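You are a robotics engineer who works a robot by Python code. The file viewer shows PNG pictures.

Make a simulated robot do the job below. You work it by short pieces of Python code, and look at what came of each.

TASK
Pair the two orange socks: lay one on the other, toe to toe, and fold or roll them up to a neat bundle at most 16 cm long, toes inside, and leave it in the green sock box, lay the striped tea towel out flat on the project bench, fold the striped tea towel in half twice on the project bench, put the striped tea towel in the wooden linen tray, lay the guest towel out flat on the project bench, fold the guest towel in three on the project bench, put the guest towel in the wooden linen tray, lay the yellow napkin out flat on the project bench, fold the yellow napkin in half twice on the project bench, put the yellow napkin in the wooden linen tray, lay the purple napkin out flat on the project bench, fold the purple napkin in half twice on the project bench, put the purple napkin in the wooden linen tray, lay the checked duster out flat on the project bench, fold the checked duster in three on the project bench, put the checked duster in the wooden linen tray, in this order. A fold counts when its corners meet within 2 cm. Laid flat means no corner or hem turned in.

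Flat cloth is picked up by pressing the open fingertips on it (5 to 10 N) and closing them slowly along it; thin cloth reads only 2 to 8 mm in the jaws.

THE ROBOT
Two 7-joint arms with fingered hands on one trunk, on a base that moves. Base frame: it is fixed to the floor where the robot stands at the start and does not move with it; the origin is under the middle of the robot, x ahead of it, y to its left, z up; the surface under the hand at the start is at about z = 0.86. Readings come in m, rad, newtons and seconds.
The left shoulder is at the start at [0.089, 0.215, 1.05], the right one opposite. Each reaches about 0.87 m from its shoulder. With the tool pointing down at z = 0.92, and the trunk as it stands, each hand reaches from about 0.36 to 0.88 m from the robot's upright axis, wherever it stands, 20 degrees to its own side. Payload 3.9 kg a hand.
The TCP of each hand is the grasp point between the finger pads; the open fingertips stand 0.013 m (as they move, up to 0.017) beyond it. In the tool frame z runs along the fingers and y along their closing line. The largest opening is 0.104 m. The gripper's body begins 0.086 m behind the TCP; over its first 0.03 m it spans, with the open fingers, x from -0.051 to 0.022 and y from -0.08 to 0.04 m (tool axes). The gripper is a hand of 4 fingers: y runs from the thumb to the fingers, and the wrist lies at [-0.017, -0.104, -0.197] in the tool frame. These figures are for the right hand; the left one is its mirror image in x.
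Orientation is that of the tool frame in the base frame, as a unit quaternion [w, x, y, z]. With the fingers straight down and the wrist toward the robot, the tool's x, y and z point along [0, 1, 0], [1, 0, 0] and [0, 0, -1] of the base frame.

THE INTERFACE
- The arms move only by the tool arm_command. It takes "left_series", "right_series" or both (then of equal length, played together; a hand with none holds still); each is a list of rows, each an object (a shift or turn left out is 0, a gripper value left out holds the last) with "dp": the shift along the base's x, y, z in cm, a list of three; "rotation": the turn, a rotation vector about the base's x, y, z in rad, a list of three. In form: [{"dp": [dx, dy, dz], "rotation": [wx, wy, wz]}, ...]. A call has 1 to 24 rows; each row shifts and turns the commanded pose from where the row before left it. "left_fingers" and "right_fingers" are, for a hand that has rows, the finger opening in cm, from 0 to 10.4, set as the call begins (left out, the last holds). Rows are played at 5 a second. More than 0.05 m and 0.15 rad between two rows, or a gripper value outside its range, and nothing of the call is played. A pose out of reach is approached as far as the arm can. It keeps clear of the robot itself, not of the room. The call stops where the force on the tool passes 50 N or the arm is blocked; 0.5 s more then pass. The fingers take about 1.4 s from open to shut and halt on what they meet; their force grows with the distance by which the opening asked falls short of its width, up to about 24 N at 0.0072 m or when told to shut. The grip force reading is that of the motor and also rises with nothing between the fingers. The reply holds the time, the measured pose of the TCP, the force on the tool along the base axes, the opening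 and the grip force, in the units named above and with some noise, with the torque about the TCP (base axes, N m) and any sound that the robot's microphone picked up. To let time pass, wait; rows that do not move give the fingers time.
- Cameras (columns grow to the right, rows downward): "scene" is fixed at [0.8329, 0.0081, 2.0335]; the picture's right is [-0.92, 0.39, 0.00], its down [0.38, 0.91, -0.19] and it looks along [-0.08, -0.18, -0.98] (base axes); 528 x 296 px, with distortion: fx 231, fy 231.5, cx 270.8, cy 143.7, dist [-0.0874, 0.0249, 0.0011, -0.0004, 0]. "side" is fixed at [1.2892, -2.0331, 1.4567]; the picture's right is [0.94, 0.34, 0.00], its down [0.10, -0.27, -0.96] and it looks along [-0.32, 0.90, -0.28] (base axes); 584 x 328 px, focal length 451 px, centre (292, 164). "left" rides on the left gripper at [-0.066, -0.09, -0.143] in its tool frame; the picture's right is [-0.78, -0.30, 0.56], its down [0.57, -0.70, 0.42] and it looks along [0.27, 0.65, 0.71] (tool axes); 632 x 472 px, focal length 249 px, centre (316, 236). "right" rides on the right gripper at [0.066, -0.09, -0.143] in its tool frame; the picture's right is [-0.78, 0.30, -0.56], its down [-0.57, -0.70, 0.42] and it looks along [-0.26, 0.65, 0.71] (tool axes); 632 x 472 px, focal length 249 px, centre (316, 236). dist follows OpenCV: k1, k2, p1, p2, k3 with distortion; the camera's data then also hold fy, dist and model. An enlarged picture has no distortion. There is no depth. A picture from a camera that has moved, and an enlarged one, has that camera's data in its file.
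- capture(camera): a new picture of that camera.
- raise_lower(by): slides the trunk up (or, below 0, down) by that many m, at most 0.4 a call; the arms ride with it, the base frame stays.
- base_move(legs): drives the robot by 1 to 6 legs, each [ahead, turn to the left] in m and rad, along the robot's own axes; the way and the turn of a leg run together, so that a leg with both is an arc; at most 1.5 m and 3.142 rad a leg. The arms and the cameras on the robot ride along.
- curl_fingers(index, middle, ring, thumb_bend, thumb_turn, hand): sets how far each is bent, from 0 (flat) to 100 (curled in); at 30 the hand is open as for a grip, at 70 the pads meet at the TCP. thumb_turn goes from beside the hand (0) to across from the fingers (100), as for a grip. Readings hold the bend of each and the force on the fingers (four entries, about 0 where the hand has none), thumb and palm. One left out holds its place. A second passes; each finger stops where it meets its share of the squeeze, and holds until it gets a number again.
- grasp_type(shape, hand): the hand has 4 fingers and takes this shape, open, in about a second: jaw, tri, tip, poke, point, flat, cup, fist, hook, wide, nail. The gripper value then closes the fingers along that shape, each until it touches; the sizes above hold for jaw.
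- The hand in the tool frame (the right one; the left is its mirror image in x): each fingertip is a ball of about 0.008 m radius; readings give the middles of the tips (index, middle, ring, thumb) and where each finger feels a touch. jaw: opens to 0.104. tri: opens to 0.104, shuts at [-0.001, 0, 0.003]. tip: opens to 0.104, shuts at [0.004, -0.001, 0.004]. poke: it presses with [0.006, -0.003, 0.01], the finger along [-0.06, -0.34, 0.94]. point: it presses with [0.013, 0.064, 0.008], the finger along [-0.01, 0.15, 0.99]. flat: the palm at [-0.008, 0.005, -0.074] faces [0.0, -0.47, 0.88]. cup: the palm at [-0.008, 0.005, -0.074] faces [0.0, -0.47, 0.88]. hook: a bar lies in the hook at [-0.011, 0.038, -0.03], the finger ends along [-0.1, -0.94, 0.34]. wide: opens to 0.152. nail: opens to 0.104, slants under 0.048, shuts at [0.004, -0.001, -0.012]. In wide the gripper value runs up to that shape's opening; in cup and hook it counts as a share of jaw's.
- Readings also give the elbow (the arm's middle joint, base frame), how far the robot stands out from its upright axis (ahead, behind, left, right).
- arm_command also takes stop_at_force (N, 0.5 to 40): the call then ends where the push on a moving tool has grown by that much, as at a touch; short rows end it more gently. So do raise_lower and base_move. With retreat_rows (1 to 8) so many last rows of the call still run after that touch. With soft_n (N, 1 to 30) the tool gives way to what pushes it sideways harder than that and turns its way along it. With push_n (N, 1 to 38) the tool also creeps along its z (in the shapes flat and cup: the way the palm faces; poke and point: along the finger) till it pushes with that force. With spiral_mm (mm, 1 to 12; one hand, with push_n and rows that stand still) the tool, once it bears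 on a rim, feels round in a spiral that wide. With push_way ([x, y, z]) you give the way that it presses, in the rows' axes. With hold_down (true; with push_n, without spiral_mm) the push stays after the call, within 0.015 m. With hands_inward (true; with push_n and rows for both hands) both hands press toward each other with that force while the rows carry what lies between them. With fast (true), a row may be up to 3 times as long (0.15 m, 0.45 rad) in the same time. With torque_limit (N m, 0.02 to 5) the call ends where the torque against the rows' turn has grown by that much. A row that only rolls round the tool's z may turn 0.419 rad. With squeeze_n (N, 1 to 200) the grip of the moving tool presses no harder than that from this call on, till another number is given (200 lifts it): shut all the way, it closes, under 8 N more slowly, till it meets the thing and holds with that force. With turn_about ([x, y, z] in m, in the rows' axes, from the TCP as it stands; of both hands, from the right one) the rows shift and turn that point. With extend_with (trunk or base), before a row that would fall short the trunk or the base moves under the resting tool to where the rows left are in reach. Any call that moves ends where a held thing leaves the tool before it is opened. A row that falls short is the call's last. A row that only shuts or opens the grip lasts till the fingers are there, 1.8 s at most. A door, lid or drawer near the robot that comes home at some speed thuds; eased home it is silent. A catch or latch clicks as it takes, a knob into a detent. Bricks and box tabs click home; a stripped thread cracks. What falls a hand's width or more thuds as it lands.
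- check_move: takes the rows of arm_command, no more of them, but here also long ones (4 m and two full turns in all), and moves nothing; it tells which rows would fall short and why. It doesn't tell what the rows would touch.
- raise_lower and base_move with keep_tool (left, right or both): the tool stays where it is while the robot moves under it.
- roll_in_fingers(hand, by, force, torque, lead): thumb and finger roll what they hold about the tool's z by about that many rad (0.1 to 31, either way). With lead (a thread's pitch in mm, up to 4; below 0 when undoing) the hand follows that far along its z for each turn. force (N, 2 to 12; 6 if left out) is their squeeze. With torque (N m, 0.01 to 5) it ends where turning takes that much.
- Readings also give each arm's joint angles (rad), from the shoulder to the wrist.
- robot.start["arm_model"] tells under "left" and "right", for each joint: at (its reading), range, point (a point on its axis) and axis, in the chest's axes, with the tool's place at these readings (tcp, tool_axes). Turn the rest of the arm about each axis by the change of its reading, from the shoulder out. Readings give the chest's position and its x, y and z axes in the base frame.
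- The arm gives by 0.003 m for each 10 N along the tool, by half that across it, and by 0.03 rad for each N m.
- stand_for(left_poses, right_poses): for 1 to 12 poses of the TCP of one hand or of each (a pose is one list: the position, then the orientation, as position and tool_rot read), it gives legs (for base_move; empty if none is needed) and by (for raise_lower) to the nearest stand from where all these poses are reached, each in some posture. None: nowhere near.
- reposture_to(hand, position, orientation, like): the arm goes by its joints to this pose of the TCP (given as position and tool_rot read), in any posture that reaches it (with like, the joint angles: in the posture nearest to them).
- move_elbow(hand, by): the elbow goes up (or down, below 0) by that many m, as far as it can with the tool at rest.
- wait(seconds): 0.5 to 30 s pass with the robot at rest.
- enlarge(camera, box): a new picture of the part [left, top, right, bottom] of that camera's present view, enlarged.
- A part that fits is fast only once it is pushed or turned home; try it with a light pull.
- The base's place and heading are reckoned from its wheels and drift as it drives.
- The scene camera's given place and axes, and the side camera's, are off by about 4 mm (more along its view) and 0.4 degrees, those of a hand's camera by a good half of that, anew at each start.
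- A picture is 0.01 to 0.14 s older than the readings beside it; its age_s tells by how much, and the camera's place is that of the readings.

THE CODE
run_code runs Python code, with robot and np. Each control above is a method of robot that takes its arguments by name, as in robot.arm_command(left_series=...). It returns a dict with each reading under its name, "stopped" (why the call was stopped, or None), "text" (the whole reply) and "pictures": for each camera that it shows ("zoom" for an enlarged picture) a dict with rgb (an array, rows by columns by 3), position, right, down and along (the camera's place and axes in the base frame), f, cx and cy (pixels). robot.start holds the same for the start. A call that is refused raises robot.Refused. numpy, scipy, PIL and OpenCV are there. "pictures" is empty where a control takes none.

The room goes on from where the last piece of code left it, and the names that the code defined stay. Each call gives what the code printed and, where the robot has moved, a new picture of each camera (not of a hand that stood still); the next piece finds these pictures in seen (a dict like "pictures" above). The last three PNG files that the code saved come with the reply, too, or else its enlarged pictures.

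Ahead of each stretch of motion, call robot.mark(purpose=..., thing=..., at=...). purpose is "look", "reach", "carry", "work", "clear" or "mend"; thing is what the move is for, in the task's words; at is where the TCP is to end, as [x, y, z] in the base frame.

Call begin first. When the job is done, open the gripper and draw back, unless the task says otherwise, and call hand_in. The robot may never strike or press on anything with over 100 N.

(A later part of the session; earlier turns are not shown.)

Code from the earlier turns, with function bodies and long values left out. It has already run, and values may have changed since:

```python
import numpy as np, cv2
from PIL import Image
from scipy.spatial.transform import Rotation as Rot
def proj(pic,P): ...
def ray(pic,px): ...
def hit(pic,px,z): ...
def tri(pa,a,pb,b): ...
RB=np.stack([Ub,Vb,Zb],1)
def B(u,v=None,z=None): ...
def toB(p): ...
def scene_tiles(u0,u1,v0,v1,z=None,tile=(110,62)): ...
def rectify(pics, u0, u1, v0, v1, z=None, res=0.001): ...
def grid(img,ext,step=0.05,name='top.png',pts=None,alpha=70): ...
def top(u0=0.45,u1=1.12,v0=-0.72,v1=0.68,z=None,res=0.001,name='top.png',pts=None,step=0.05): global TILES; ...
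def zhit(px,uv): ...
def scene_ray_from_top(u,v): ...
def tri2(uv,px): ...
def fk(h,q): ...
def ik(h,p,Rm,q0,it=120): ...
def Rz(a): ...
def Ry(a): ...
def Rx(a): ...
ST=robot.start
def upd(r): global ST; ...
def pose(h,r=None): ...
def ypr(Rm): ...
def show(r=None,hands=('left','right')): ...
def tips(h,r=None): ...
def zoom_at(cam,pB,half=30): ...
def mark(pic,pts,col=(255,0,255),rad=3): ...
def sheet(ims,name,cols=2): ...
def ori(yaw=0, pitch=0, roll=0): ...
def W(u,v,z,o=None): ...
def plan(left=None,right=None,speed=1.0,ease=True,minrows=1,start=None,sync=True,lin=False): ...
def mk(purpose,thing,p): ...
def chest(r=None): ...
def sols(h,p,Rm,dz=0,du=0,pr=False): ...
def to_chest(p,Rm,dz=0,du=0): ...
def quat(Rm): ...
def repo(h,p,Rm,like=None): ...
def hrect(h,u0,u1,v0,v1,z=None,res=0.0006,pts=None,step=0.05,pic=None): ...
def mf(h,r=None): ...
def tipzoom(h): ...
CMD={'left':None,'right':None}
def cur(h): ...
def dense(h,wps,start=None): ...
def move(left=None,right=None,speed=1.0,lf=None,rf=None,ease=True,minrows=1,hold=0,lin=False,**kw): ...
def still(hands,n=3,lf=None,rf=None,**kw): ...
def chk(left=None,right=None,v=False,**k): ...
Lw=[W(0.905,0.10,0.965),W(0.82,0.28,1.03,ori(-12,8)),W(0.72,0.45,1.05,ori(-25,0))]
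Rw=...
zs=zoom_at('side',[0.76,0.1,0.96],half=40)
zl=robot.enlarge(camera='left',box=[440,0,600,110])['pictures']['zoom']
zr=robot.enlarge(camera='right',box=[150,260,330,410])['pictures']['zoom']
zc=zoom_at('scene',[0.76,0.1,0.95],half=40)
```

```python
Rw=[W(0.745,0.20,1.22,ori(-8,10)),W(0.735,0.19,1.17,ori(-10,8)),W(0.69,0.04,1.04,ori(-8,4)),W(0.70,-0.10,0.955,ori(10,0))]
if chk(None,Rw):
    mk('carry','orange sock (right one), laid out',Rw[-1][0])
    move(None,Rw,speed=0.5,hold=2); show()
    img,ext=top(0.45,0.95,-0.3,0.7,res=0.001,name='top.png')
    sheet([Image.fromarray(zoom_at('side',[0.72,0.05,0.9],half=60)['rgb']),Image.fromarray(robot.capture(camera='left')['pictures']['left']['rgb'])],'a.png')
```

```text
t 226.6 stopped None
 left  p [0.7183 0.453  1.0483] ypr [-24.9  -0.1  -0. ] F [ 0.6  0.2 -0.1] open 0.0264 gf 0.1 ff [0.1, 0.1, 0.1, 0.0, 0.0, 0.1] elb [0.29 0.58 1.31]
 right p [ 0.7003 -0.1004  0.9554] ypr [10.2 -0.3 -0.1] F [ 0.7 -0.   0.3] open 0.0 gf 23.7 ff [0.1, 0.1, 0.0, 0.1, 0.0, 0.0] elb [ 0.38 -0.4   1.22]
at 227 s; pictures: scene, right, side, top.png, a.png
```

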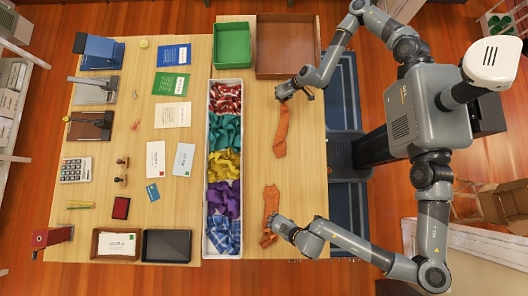

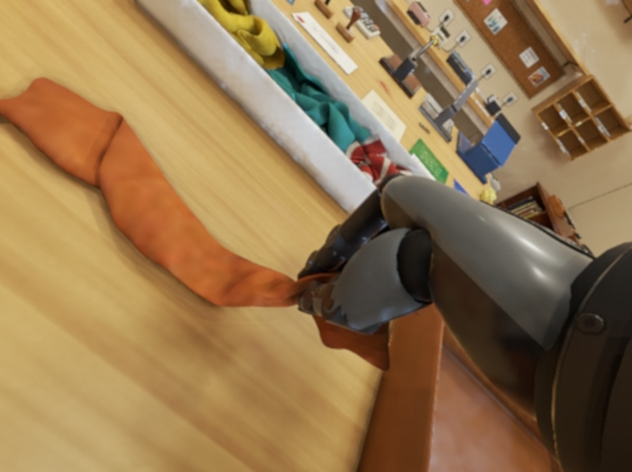

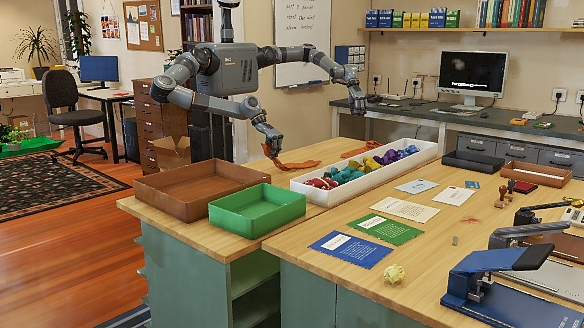

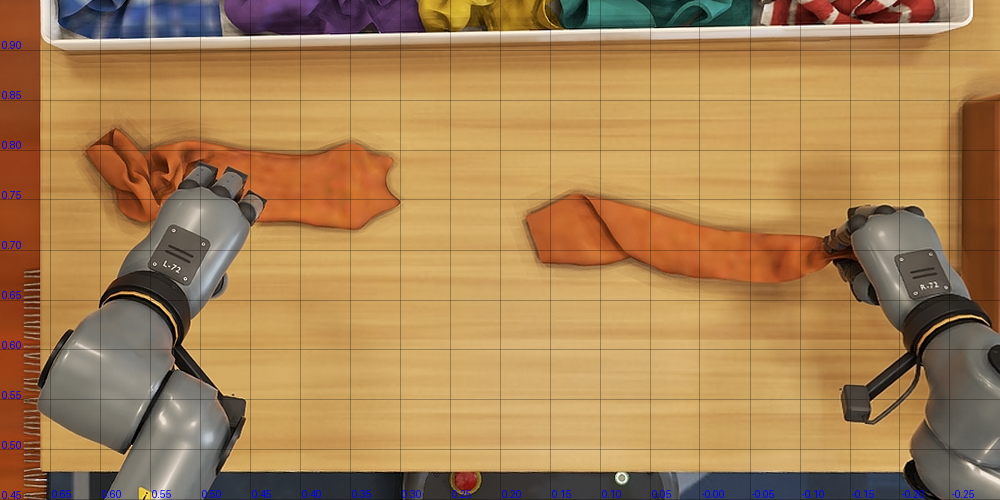

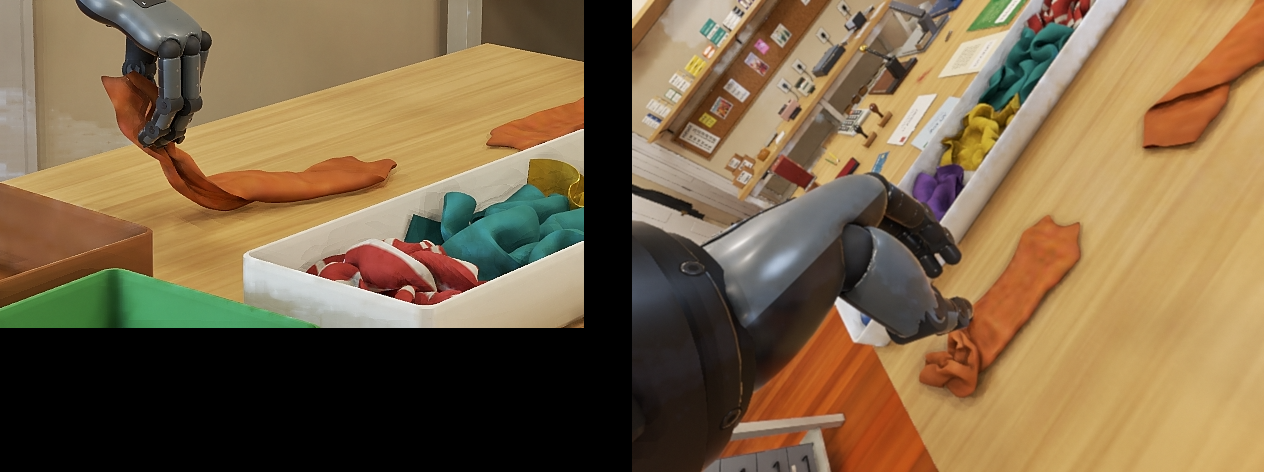

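```python
img,ext=rectify(scene_tiles(0.62,0.8,-0.15,0.2,tile=(64,36)),0.62,0.8,-0.15,0.2,res=0.0003); a=grid(img,ext,name='top.png',alpha=30)
zs=zoom_at('side',[0.72,0.06,0.88],half=32); zl=robot.enlarge(camera='left',box=[480,0,632,170])['pictures']['zoom']; zr=robot.enlarge(camera='right',box=[0,60,330,330])['pictures']['zoom']
sheet([Image.fromarray(z['rgb']) for z in (zs,zl,zr)],'a.png')
```

```text
at 227 s; pictures: top.png, a.png
```

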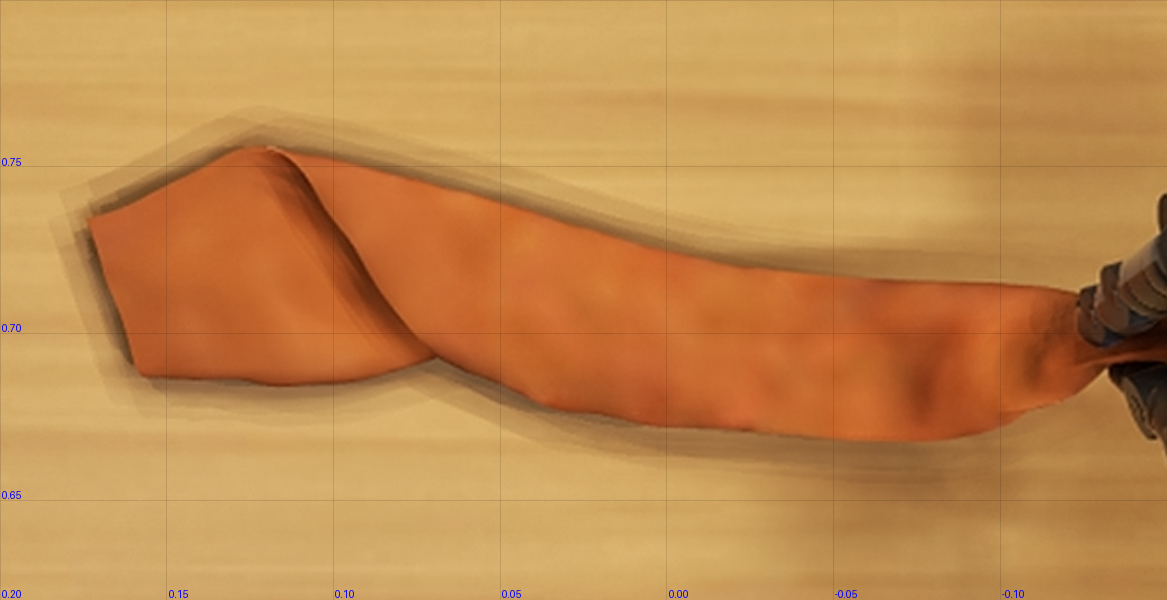

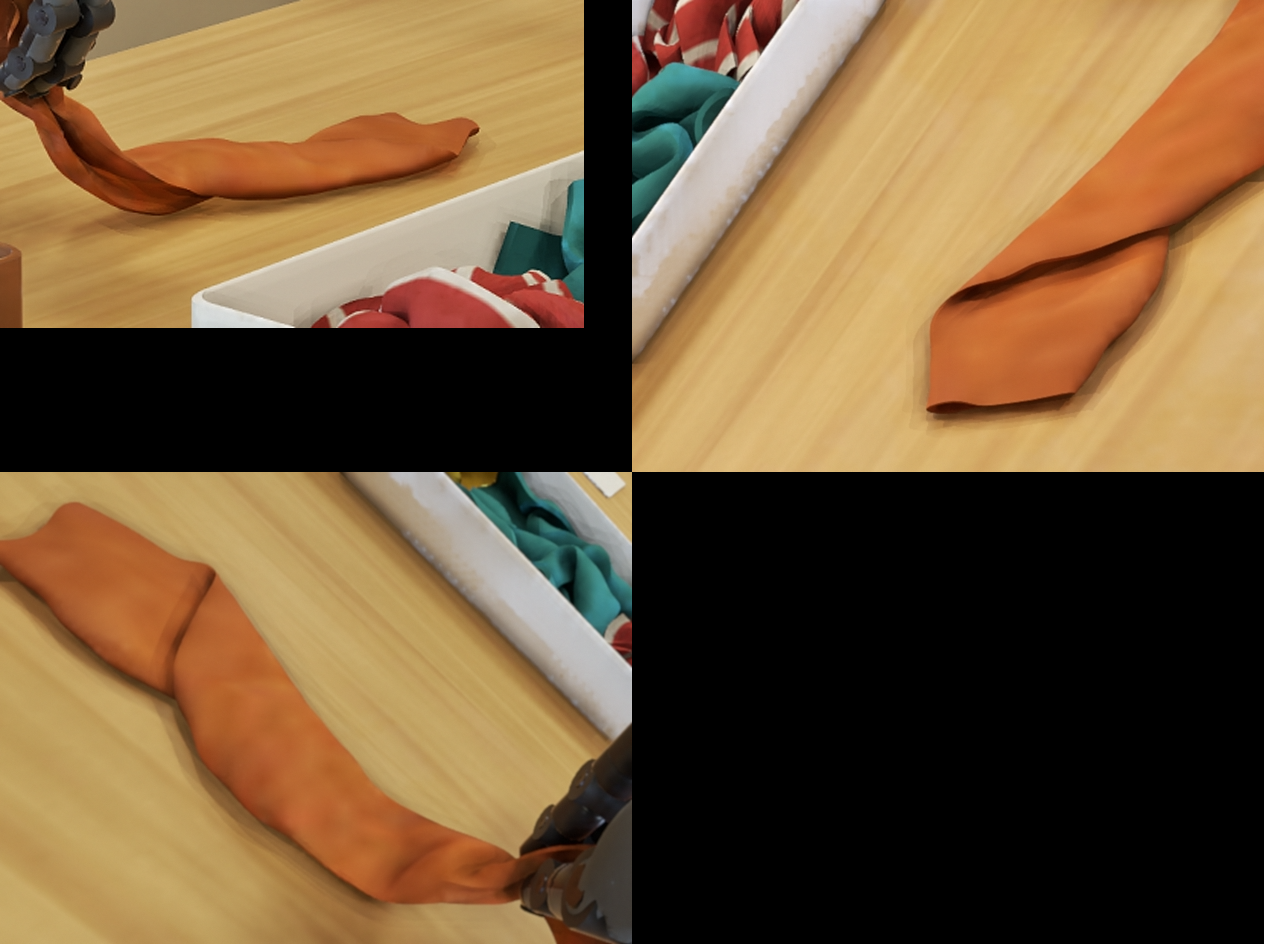

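```python
mk('clear','orange sock (right one)',[0.66,-0.12,1.02])
move(None,[W(0.70,-0.125,0.925,ori(10))],speed=0.4)
still(['right'],4,rf=8.0)
move(None,[W(0.68,-0.13,0.98),W(0.60,-0.17,1.03,ori(25))],speed=0.7,hold=1); show(hands=['right'])
img,ext=top(0.55,0.9,-0.28,0.68,res=0.0008,name='top.png')
```

```text
t 231.3 stopped None
 right p [ 0.5992 -0.1709  1.0291] ypr [25.3 -0.2 -0.2] F [-0.5 -0.5 -1. ] open 0.0787 gf 0.1 ff [0.0, 0.0, 0.1, 0.0, 0.1, 0.0] elb [ 0.26 -0.44  1.35]
at 231 s; pictures: scene, right, side, top.png
```

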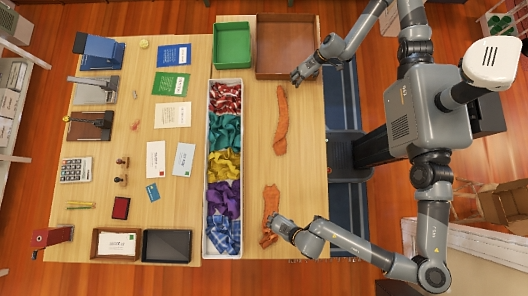

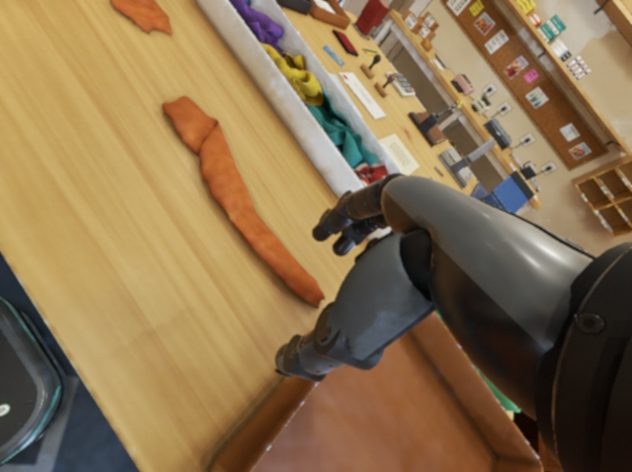

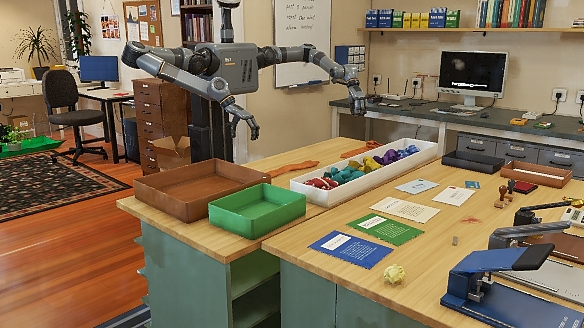

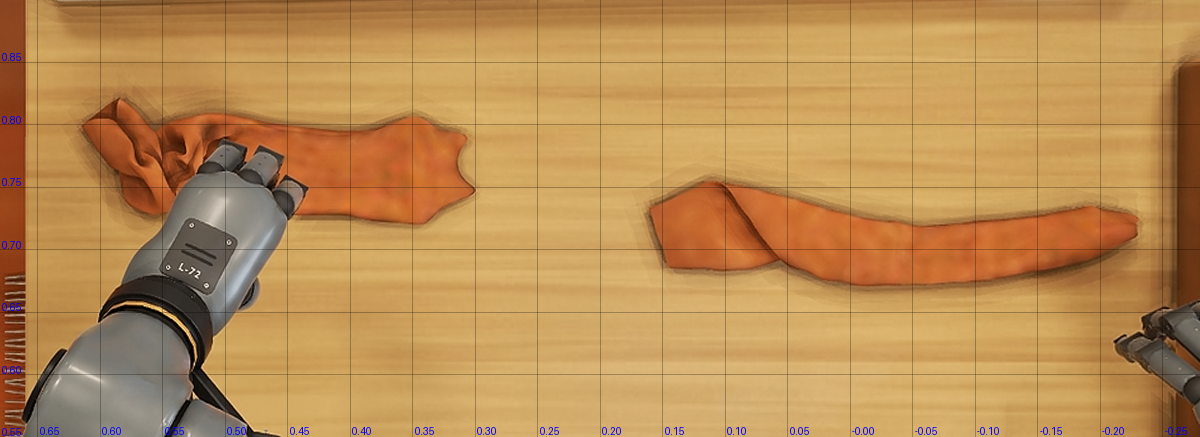

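```python
ZC=0.8745
def pinch(hands,force=6,n=None,sq=16):
    still(hands,3,push_n=force)
    k={('lf' if h=='left' else 'rf'):0 for h in hands}
    op=max(ST[h+'_opening'] for h in hands)
    still(hands,n or int(3+op*160),push_n=force,squeeze_n=7,**k)
    print('pinch',[(h,round(pose(h)[0][2],4),ST[h+'_opening'],ST[h+'_gripper_force'],mf(h).tolist()) for h in hands])
oL=ori(-78)
Lw=[W(0.70,0.22,0.96,ori(-65)),W(0.702,0.128,0.905,oL),W(0.702,0.126,0.877,oL)]
Lup=[W(0.70,0.11,0.95),W(0.715,0.03,1.15,ori(-65,8)),W(0.74,0.02,1.30,ori(-50,15))]
if chk(Lw+Lup,None):
    mk('reach','orange sock (right one), cuff',Lw[-1][0])
    move(Lw,None,speed=0.7,lf=3.0)
    pinch(['left'])
    Image.fromarray(tipzoom('left')['rgb']).save('b.png')
    mk('carry','orange sock (right one), hung to open out',Lup[-1][0])
    move(Lup,None,speed=0.65,squeeze_n=16,hold=3); show()
    sheet([Image.fromarray(zoom_at('side',[0.74,0.02,1.09],half=90)['rgb']),Image.fromarray(robot.capture(camera='right')['pictures']['right']['rgb'])],'a.png')
```

```text
pinch [('left', np.float64(0.875), 0.0, 7.3, [-0.1, -1.4, 6.5])]
t 241.3 stopped None
 left  p [0.7374 0.0229 1.2986] ypr [-49.7 -14.7  -0.2] F [ 0.  -0.6 -0.5] open 0.0 gf 15.9 ff [0.1, 0.1, 0.0, 0.1, 0.0, 0.0] elb [0.52 0.42 1.27]
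 right p [ 0.6005 -0.1709  1.0296] ypr [25.3 -0.2 -0. ] F [-0.6  0.4 -1. ] open 0.0787 gf 0.0 ff [0.0, 0.0, 0.1, 0.0, 0.1, 0.0] elb [ 0.26 -0.44  1.36]
at 242 s; pictures: scene, left, side, b.png, a.png
```

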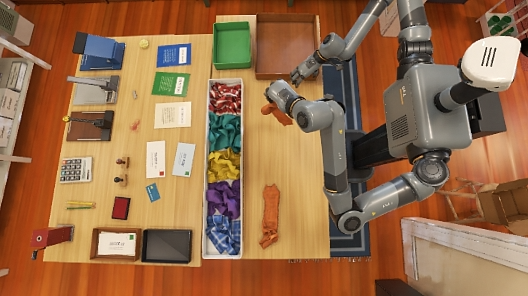

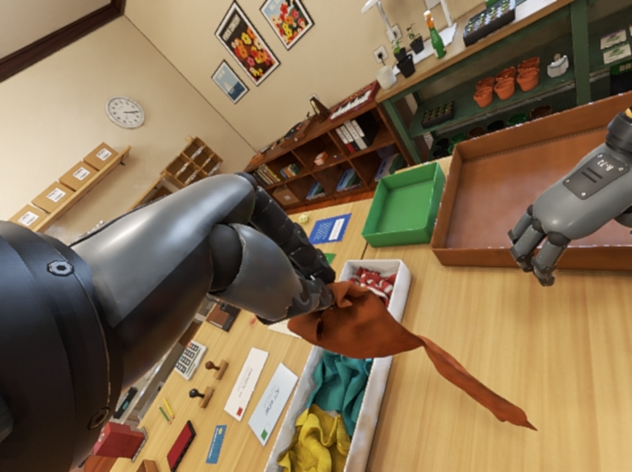

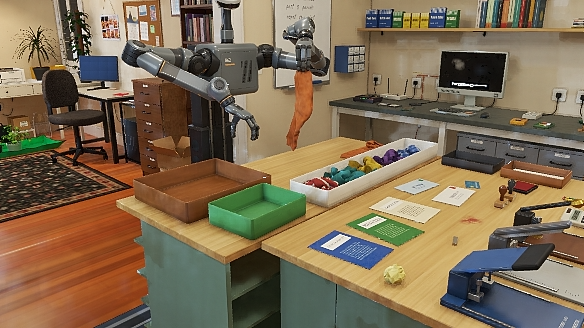

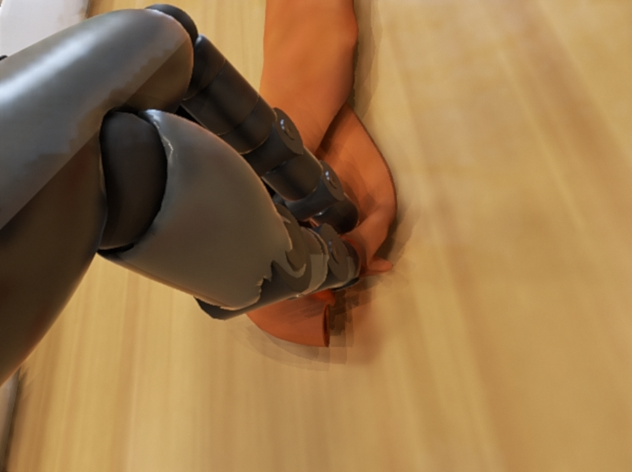

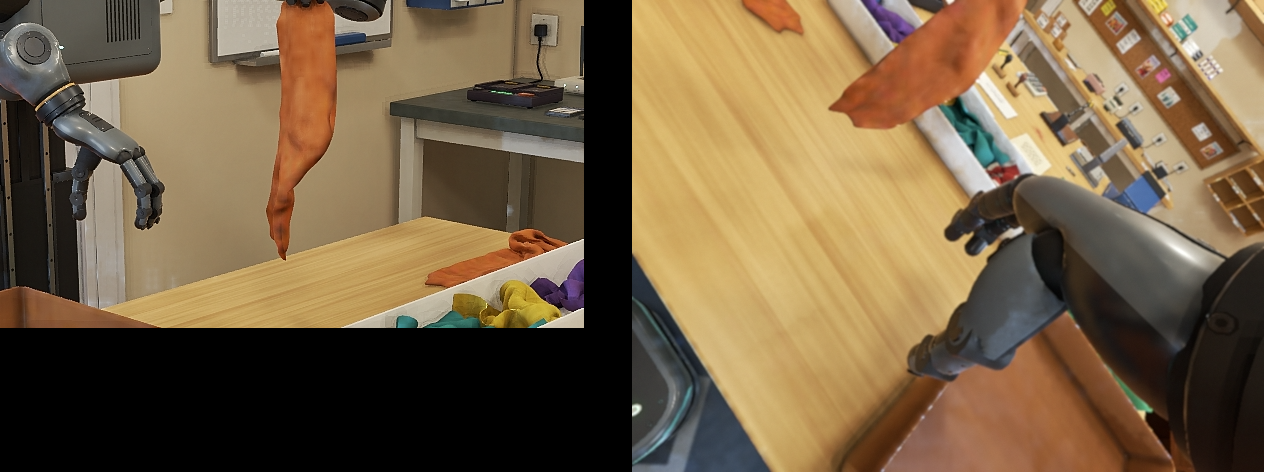

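```python
zs=zoom_at('side',[0.72,0.02,1.02],half=45); zl=robot.enlarge(camera='left',box=[300,260,560,450])['pictures']['zoom']; zr=robot.enlarge(camera='right',box=[180,0,400,150])['pictures']['zoom']; zc=zoom_at('scene',[0.72,0.03,1.0],half=36)
sheet([Image.fromarray(z['rgb']) for z in (zs,zl,zr,zc)],'a.png')
```

```text
at 246 s; pictures: a.png
```

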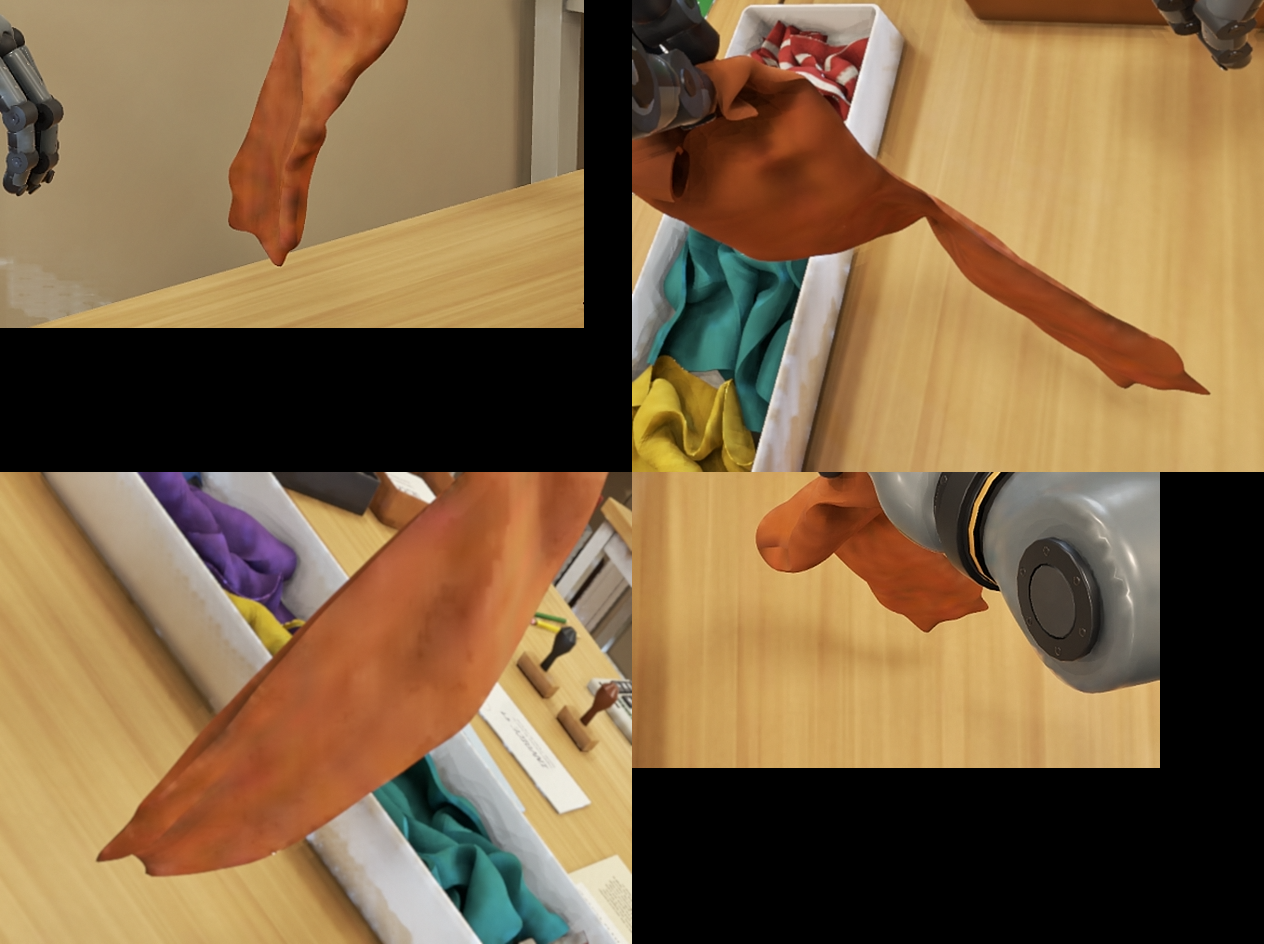

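```python
def T(pa,a,pb,b):
    p,e=tri(pa,a,pb,b); return np.round(toB(p),3),round(e,4)
L1=(577,393);L2=(493,386);R1=(98,388);R2=(147,402);S1=(277,264);S2=(232,226);C1=(356,135);C2=(296,158)
for n,(pa,a) in dict(L1=(zl,L1),L2=(zl,L2)).items():
    for m,(pb,b) in dict(R1=(zr,R1),R2=(zr,R2),S1=(zs,S1),S2=(zs,S2),C1=(zc,C1),C2=(zc,C2)).items():
        print(n,m,T(pa,a,pb,b))
print(ST['left_joint angles'])
```

```text
L1 R1 (array([0.655, 0.013, 0.966]), np.float64(0.0016))
L1 R2 (array([0.661, 0.007, 0.968]), np.float64(0.016))
L1 S1 (array([0.672, 0.023, 0.947]), np.float64(0.0398))
L1 S2 (array([0.658, 0.016, 0.972]), np.float64(0.0091))
L1 C1 (array([0.658, 0.009, 0.965]), np.float64(0.0068))
L1 C2 (array([ 0.682, -0.02 ,  0.788]), np.float64(0.0211))
L2 R1 (array([0.683, 0.026, 0.944]), np.float64(0.0225))
L2 R2 (array([0.692, 0.021, 0.943]), np.float64(0.0028))
L2 S1 (array([0.694, 0.023, 0.95 ]), np.float64(0.0072))
L2 S2 (array([0.679, 0.016, 0.976]), np.float64(0.0215))
L2 C1 (array([0.67 , 0.034, 1.062]), np.float64(0.0028))
L2 C2 (array([0.696, 0.016, 0.935]), np.float64(0.0063))
[1.192, 0.728, -0.665, 1.981, 1.138, -1.271, 0.482]
at 246 s; pictures: none, as the robot has not moved
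```

```python
oL=ori(-80,5)
Lw0=[W(0.67,-0.08,1.27,ori(-72,8)),W(0.625,-0.125,1.235,oL)]; Rw0=[W(0.62,-0.28,1.03,ori(20)),W(0.62,-0.33,1.03,ori(15))]
Lw=[W(0.645,-0.08,1.17,oL),W(0.695,0.07,1.03,ori(-80,3)),W(0.675,0.16,0.94,ori(-80)),W(0.655,0.232,0.882,ori(-80))]
if chk(Lw0+Lw,Rw0+[W(0.62,-0.33,1.03)]*4):
    mk('carry','orange sock (right one), laid out flat',Lw[-1][0])
    move(Lw0,Rw0,speed=0.5,hold=2)
    move(Lw,None,speed=0.42,hold=1); show()
    img,ext=top(0.47,0.9,-0.28,0.68,res=0.0008,name='top.png')
    sheet([Image.fromarray(zoom_at('side',[0.65,0.08,0.88],half=50)['rgb']),Image.fromarray(robot.capture(camera='left')['pictures']['left']['rgb'])],'a.png')
```

```text
t 255.8 stopped None
 left  p [0.6561 0.2289 0.8807] ypr [-80.   -0.2   0. ] F [ 0.9 -0.2  1.2] open 0.0 gf 16.4 ff [0.0, 0.0, 0.1, 0.1, 0.0, 0.0] elb [0.37 0.52 1.18]
 right p [ 0.6199 -0.3316  1.0287] ypr [15.2 -0.1 -0.2] F [0.4 0.3 0.3] open 0.0787 gf 0.1 ff [0.0, 0.0, 0.0, 0.0, 0.1, 0.1] elb [ 0.19 -0.44  1.32]
at 256 s; pictures: scene, right, left, side, top.png, a.png
```

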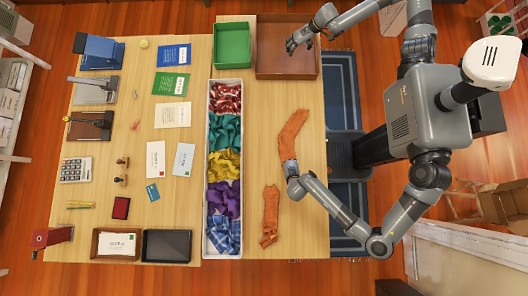

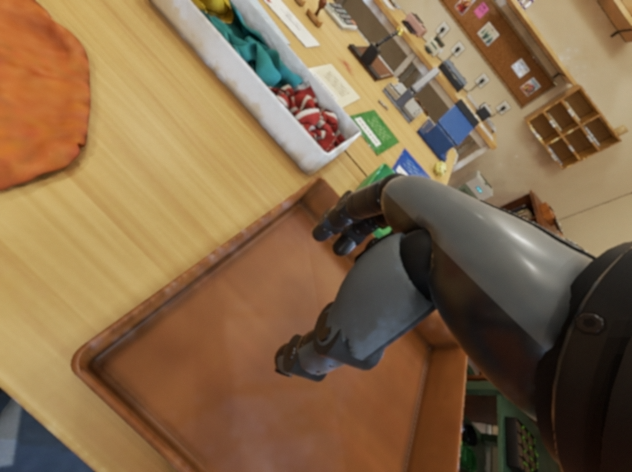

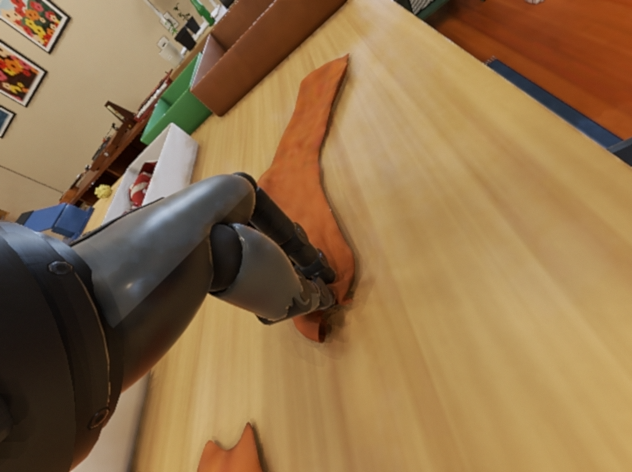

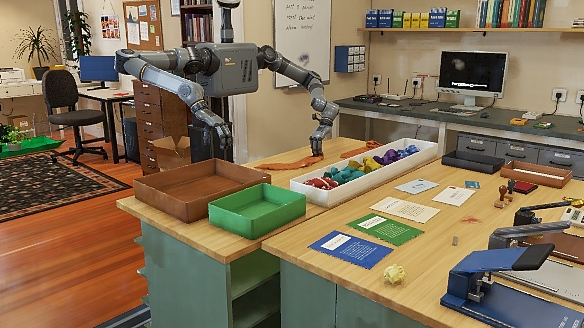

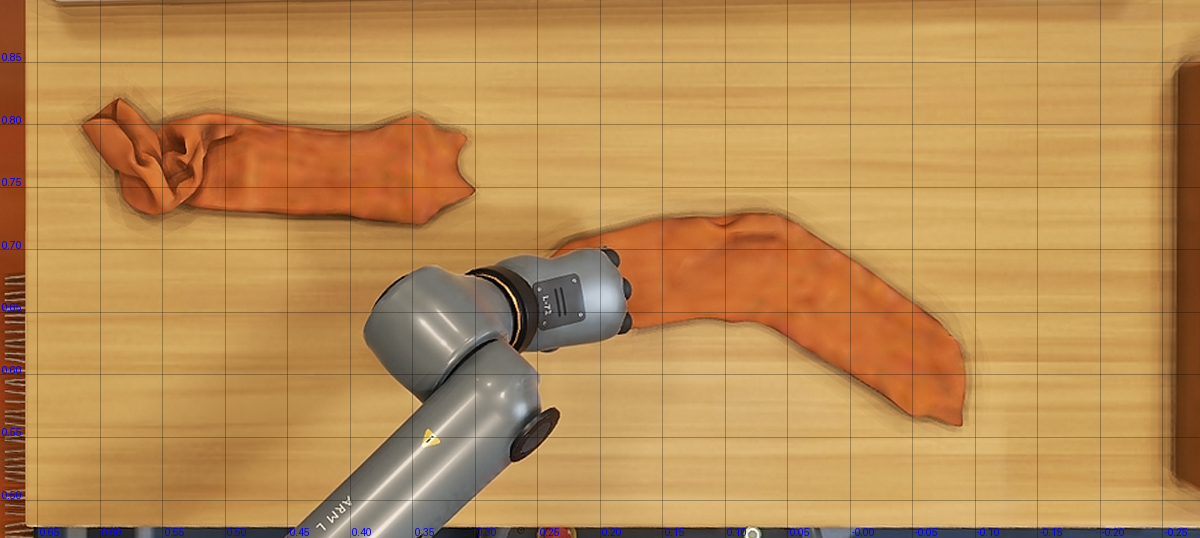

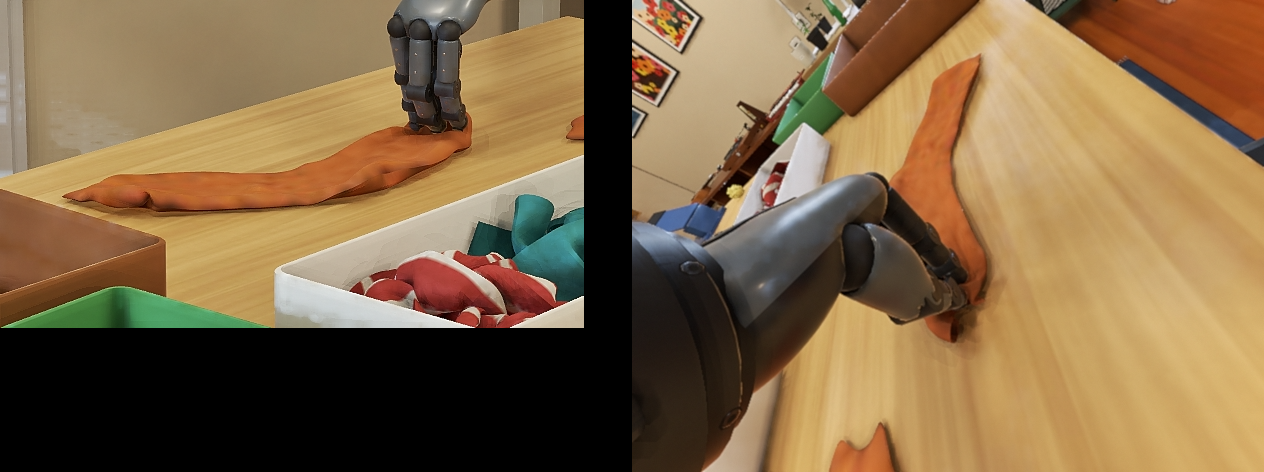

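```python
def unpinch(hands,op=3.5,force=2.5,n=5):
    still(hands,3,push_n=force)
    still(hands,n,push_n=force,**{('lf' if h=='left' else 'rf'):op for h in hands})
mk('clear','orange sock (right one)',[0.66,0.23,0.92])
unpinch(['left'],3.2); show(hands=['left'])
oL=ori(-88)
Lw=[W(0.66,0.235,0.915),W(0.75,0.33,0.925,oL),W(0.768,0.345,0.877,oL)]
Lup=[W(0.768,0.36,0.95),W(0.76,0.47,1.14,ori(-60,5)),W(0.76,0.50,1.30,ori(-10,15))]
if chk(Lw+Lup,None):
    mk('reach','orange sock (left one), toe',Lw[-1][0])
    move(Lw,None,speed=0.55)
    pinch(['left'])
    mk('carry','orange sock (left one), hung to open out',Lup[-1][0])
    move(Lup,None,speed=0.7,squeeze_n=16,hold=4); show()
    img,ext=top(0.47,0.9,-0.28,0.68,res=0.0008,name='top.png')
    sheet([Image.fromarray(zoom_at('side',[0.76,0.5,1.09],half=80)['rgb']),Image.fromarray(robot.capture(camera='left')['pictures']['left']['rgb'])],'a.png')
```

```text
t 258.9 stopped None
 left  p [0.6562 0.23   0.8734] ypr [-80.   -0.2   0. ] F [0.  0.2 0.9] open 0.031 gf 0.0 ff [0.0, 0.0, 0.0, 0.0, 0.0, 0.0] elb [0.38 0.52 1.17]
pinch [('left', np.float64(0.8745), 0.0, 7.0, [-0.3, 0.6, 6.0])]
t 269.8 stopped None
 left  p [0.7593 0.502  1.2979] ypr [ -9.9 -15.    0.1] F [-0.1 -0.6  0.3] open 0.0 gf 15.8 ff [0.1, 0.0, 0.0, 0.0, 0.1, 0.1] elb [0.26 0.56 1.43]
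 right p [ 0.6206 -0.3317  1.0306] ypr [15.2 -0.1 -0.2] F [-0.2 -0.3 -0.3] open 0.0787 gf 0.0 ff [0.1, 0.0, 0.0, 0.0, 0.1, 0.0] elb [ 0.19 -0.44  1.32]
at 271 s; pictures: scene, left, side, top.png, a.png
```

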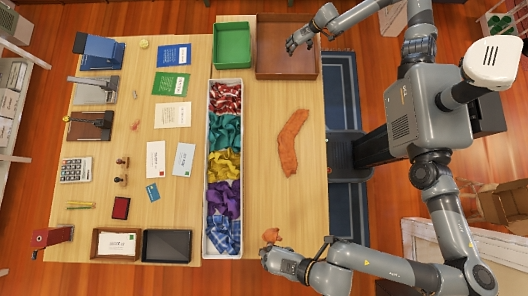

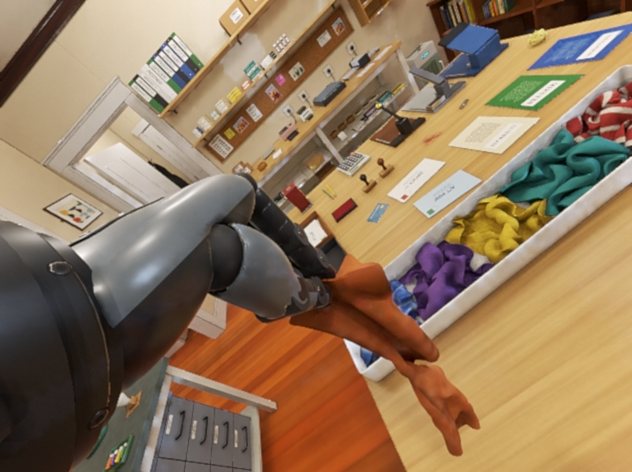

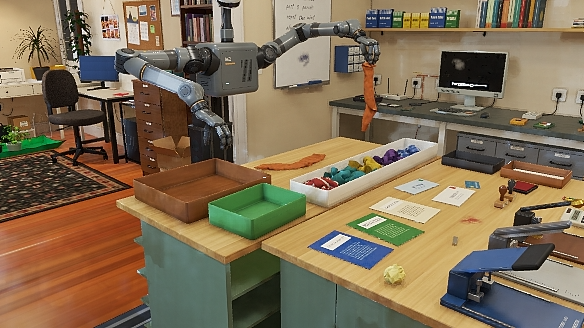

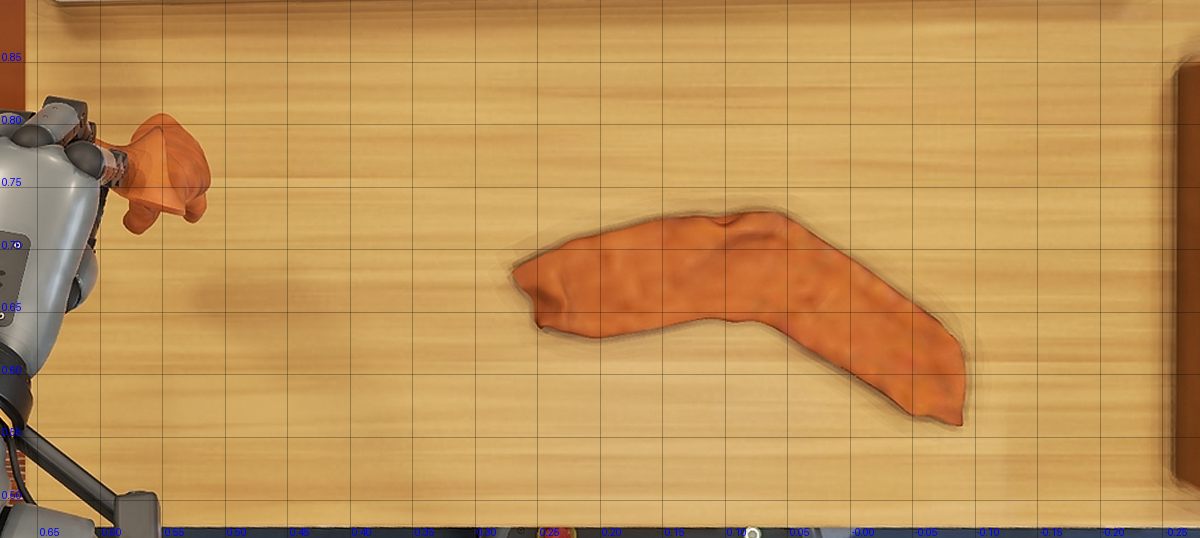

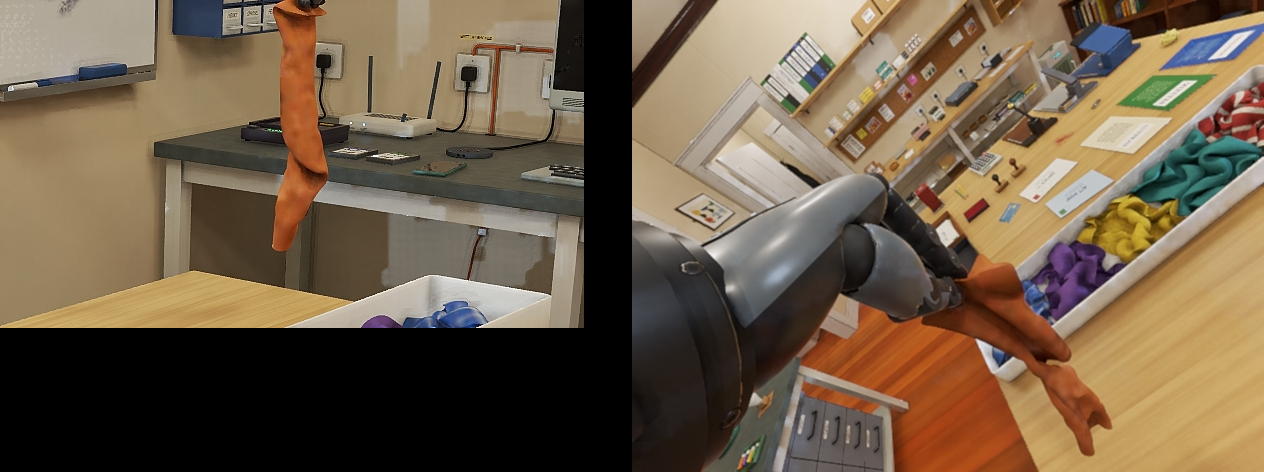

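```python
zs=zoom_at('side',[0.75,0.5,1.07],half=36); zl=robot.enlarge(camera='left',box=[360,310,520,465])['pictures']['zoom']; zc=zoom_at('scene',[0.75,0.5,1.03],half=22)
zs2=zoom_at('side',[0.75,0.5,1.2],half=36)
sheet([Image.fromarray(z['rgb']) for z in (zs,zl,zs2,zc)],'a.png')
```

```text
at 271 s; pictures: a.png
```

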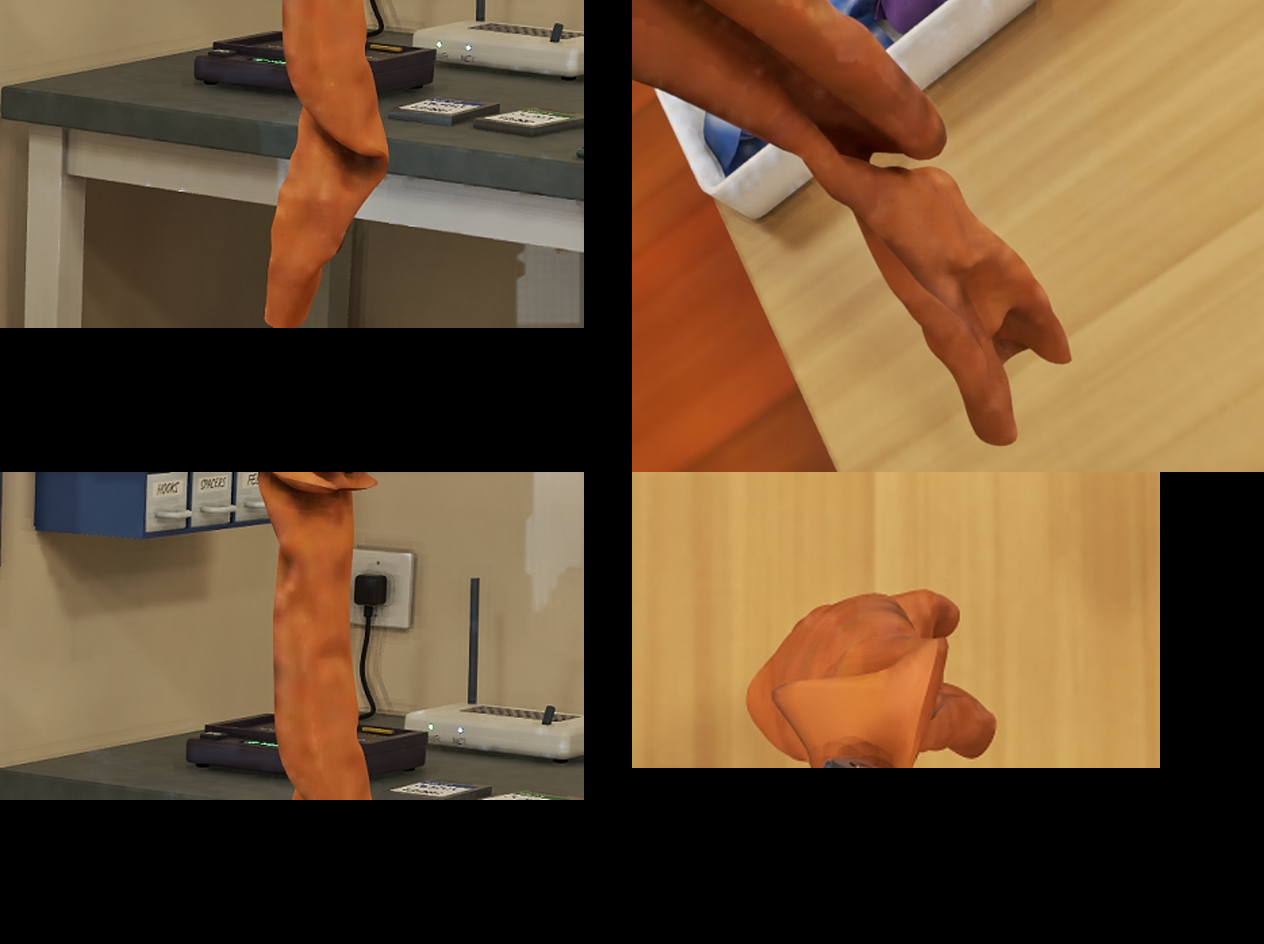

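```python
def rows_from(dps):
    return [{'dp':(100*(RB@np.array(d,float))).round(3).tolist()} for d in dps]
mk('work','orange sock (left one), shaken open',pose('left')[0])
sh=[(0,0,0.05),(0,0,-0.10),(0,0,0.10),(0,0,-0.10),(0,0,0.05),(0,0,0),(0,0,0)]
r=upd(robot.arm_command(left_series=rows_from(sh),fast=True)); show(hands=['left'])
upd(robot.wait(seconds=1.0))
zs=zoom_at('side',[0.75,0.5,1.1],half=65); zl=robot.enlarge(camera='left',box=[290,240,540,470])['pictures']['zoom']
sheet([Image.fromarray(z['rgb']) for z in (zs,zl)],'a.png')
```

```text
t 273.0 stopped None
 left  p [0.7586 0.5056 1.3021] ypr [ -9.9 -15.1   0. ] F [0.2 0.1 0.1] open 0.0 gf 16.2 ff [0.0, 0.1, 0.0, 0.0, 0.0, 0.0] elb [0.26 0.56 1.42]
at 274 s; pictures: scene, left, side, a.png
```

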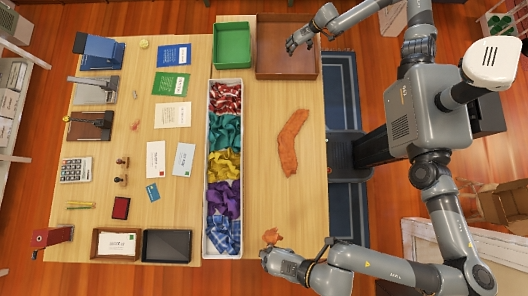

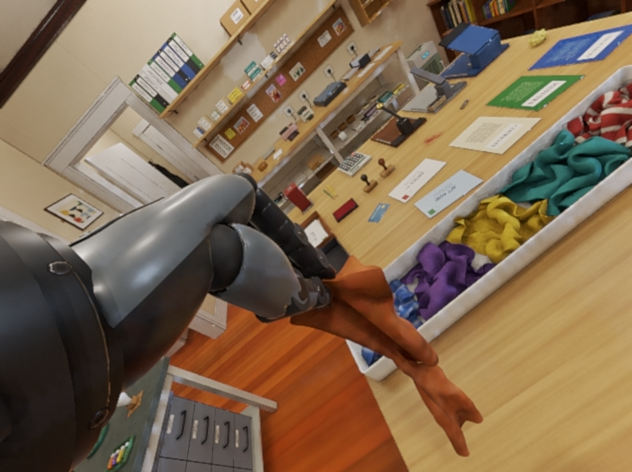

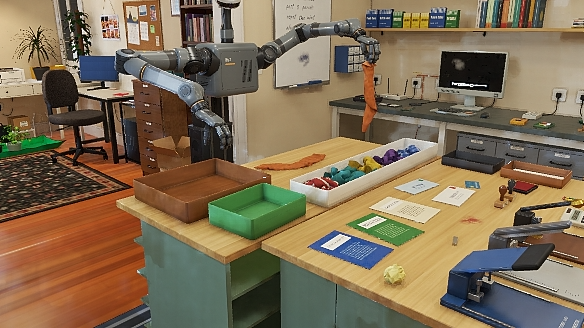

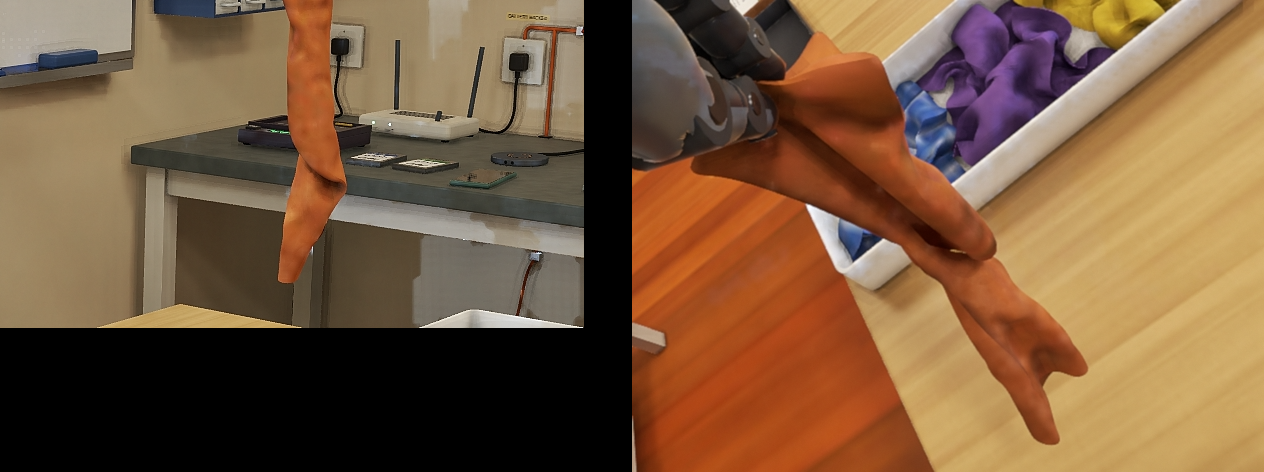

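```python
CMD['left']=None
Lw0=[W(0.84,0.595,1.245,ori(40,14))]
Lw=[W(0.825,0.565,1.18,ori(42,12)),W(0.755,0.43,1.04,ori(32,6)),W(0.66,0.385,0.955,ori(18,2)),W(0.565,0.362,0.883,ori(12))]
if chk(Lw0+Lw,None):
    mk('carry','orange sock (left one), laid out flat',Lw[-1][0])
    move(Lw0,None,speed=0.6,hold=3)
    move(Lw,None,speed=0.42,hold=1); show(hands=['left'])
    img,ext=top(0.47,0.92,-0.15,0.68,res=0.0007,name='top.png')
    sheet([Image.fromarray(zoom_at('side',[0.72,0.46,0.88],half=45)['rgb']),Image.fromarray(robot.capture(camera='left')['pictures']['left']['rgb'])],'a.png')
```

```text
OFF left [ 0.0015 -0.0032 -0.0035] 
t 283.9 stopped None
 left  p [0.564  0.3611 0.8826] ypr [11.8  0.2  0.1] F [0.1 0.2 1. ] open 0.0 gf 15.4 ff [0.0, 0.1, 0.0, 0.0, 0.0, 0.1] elb [0.24 0.58 1.23]
at 284 s; pictures: scene, left, side, top.png, a.png
```

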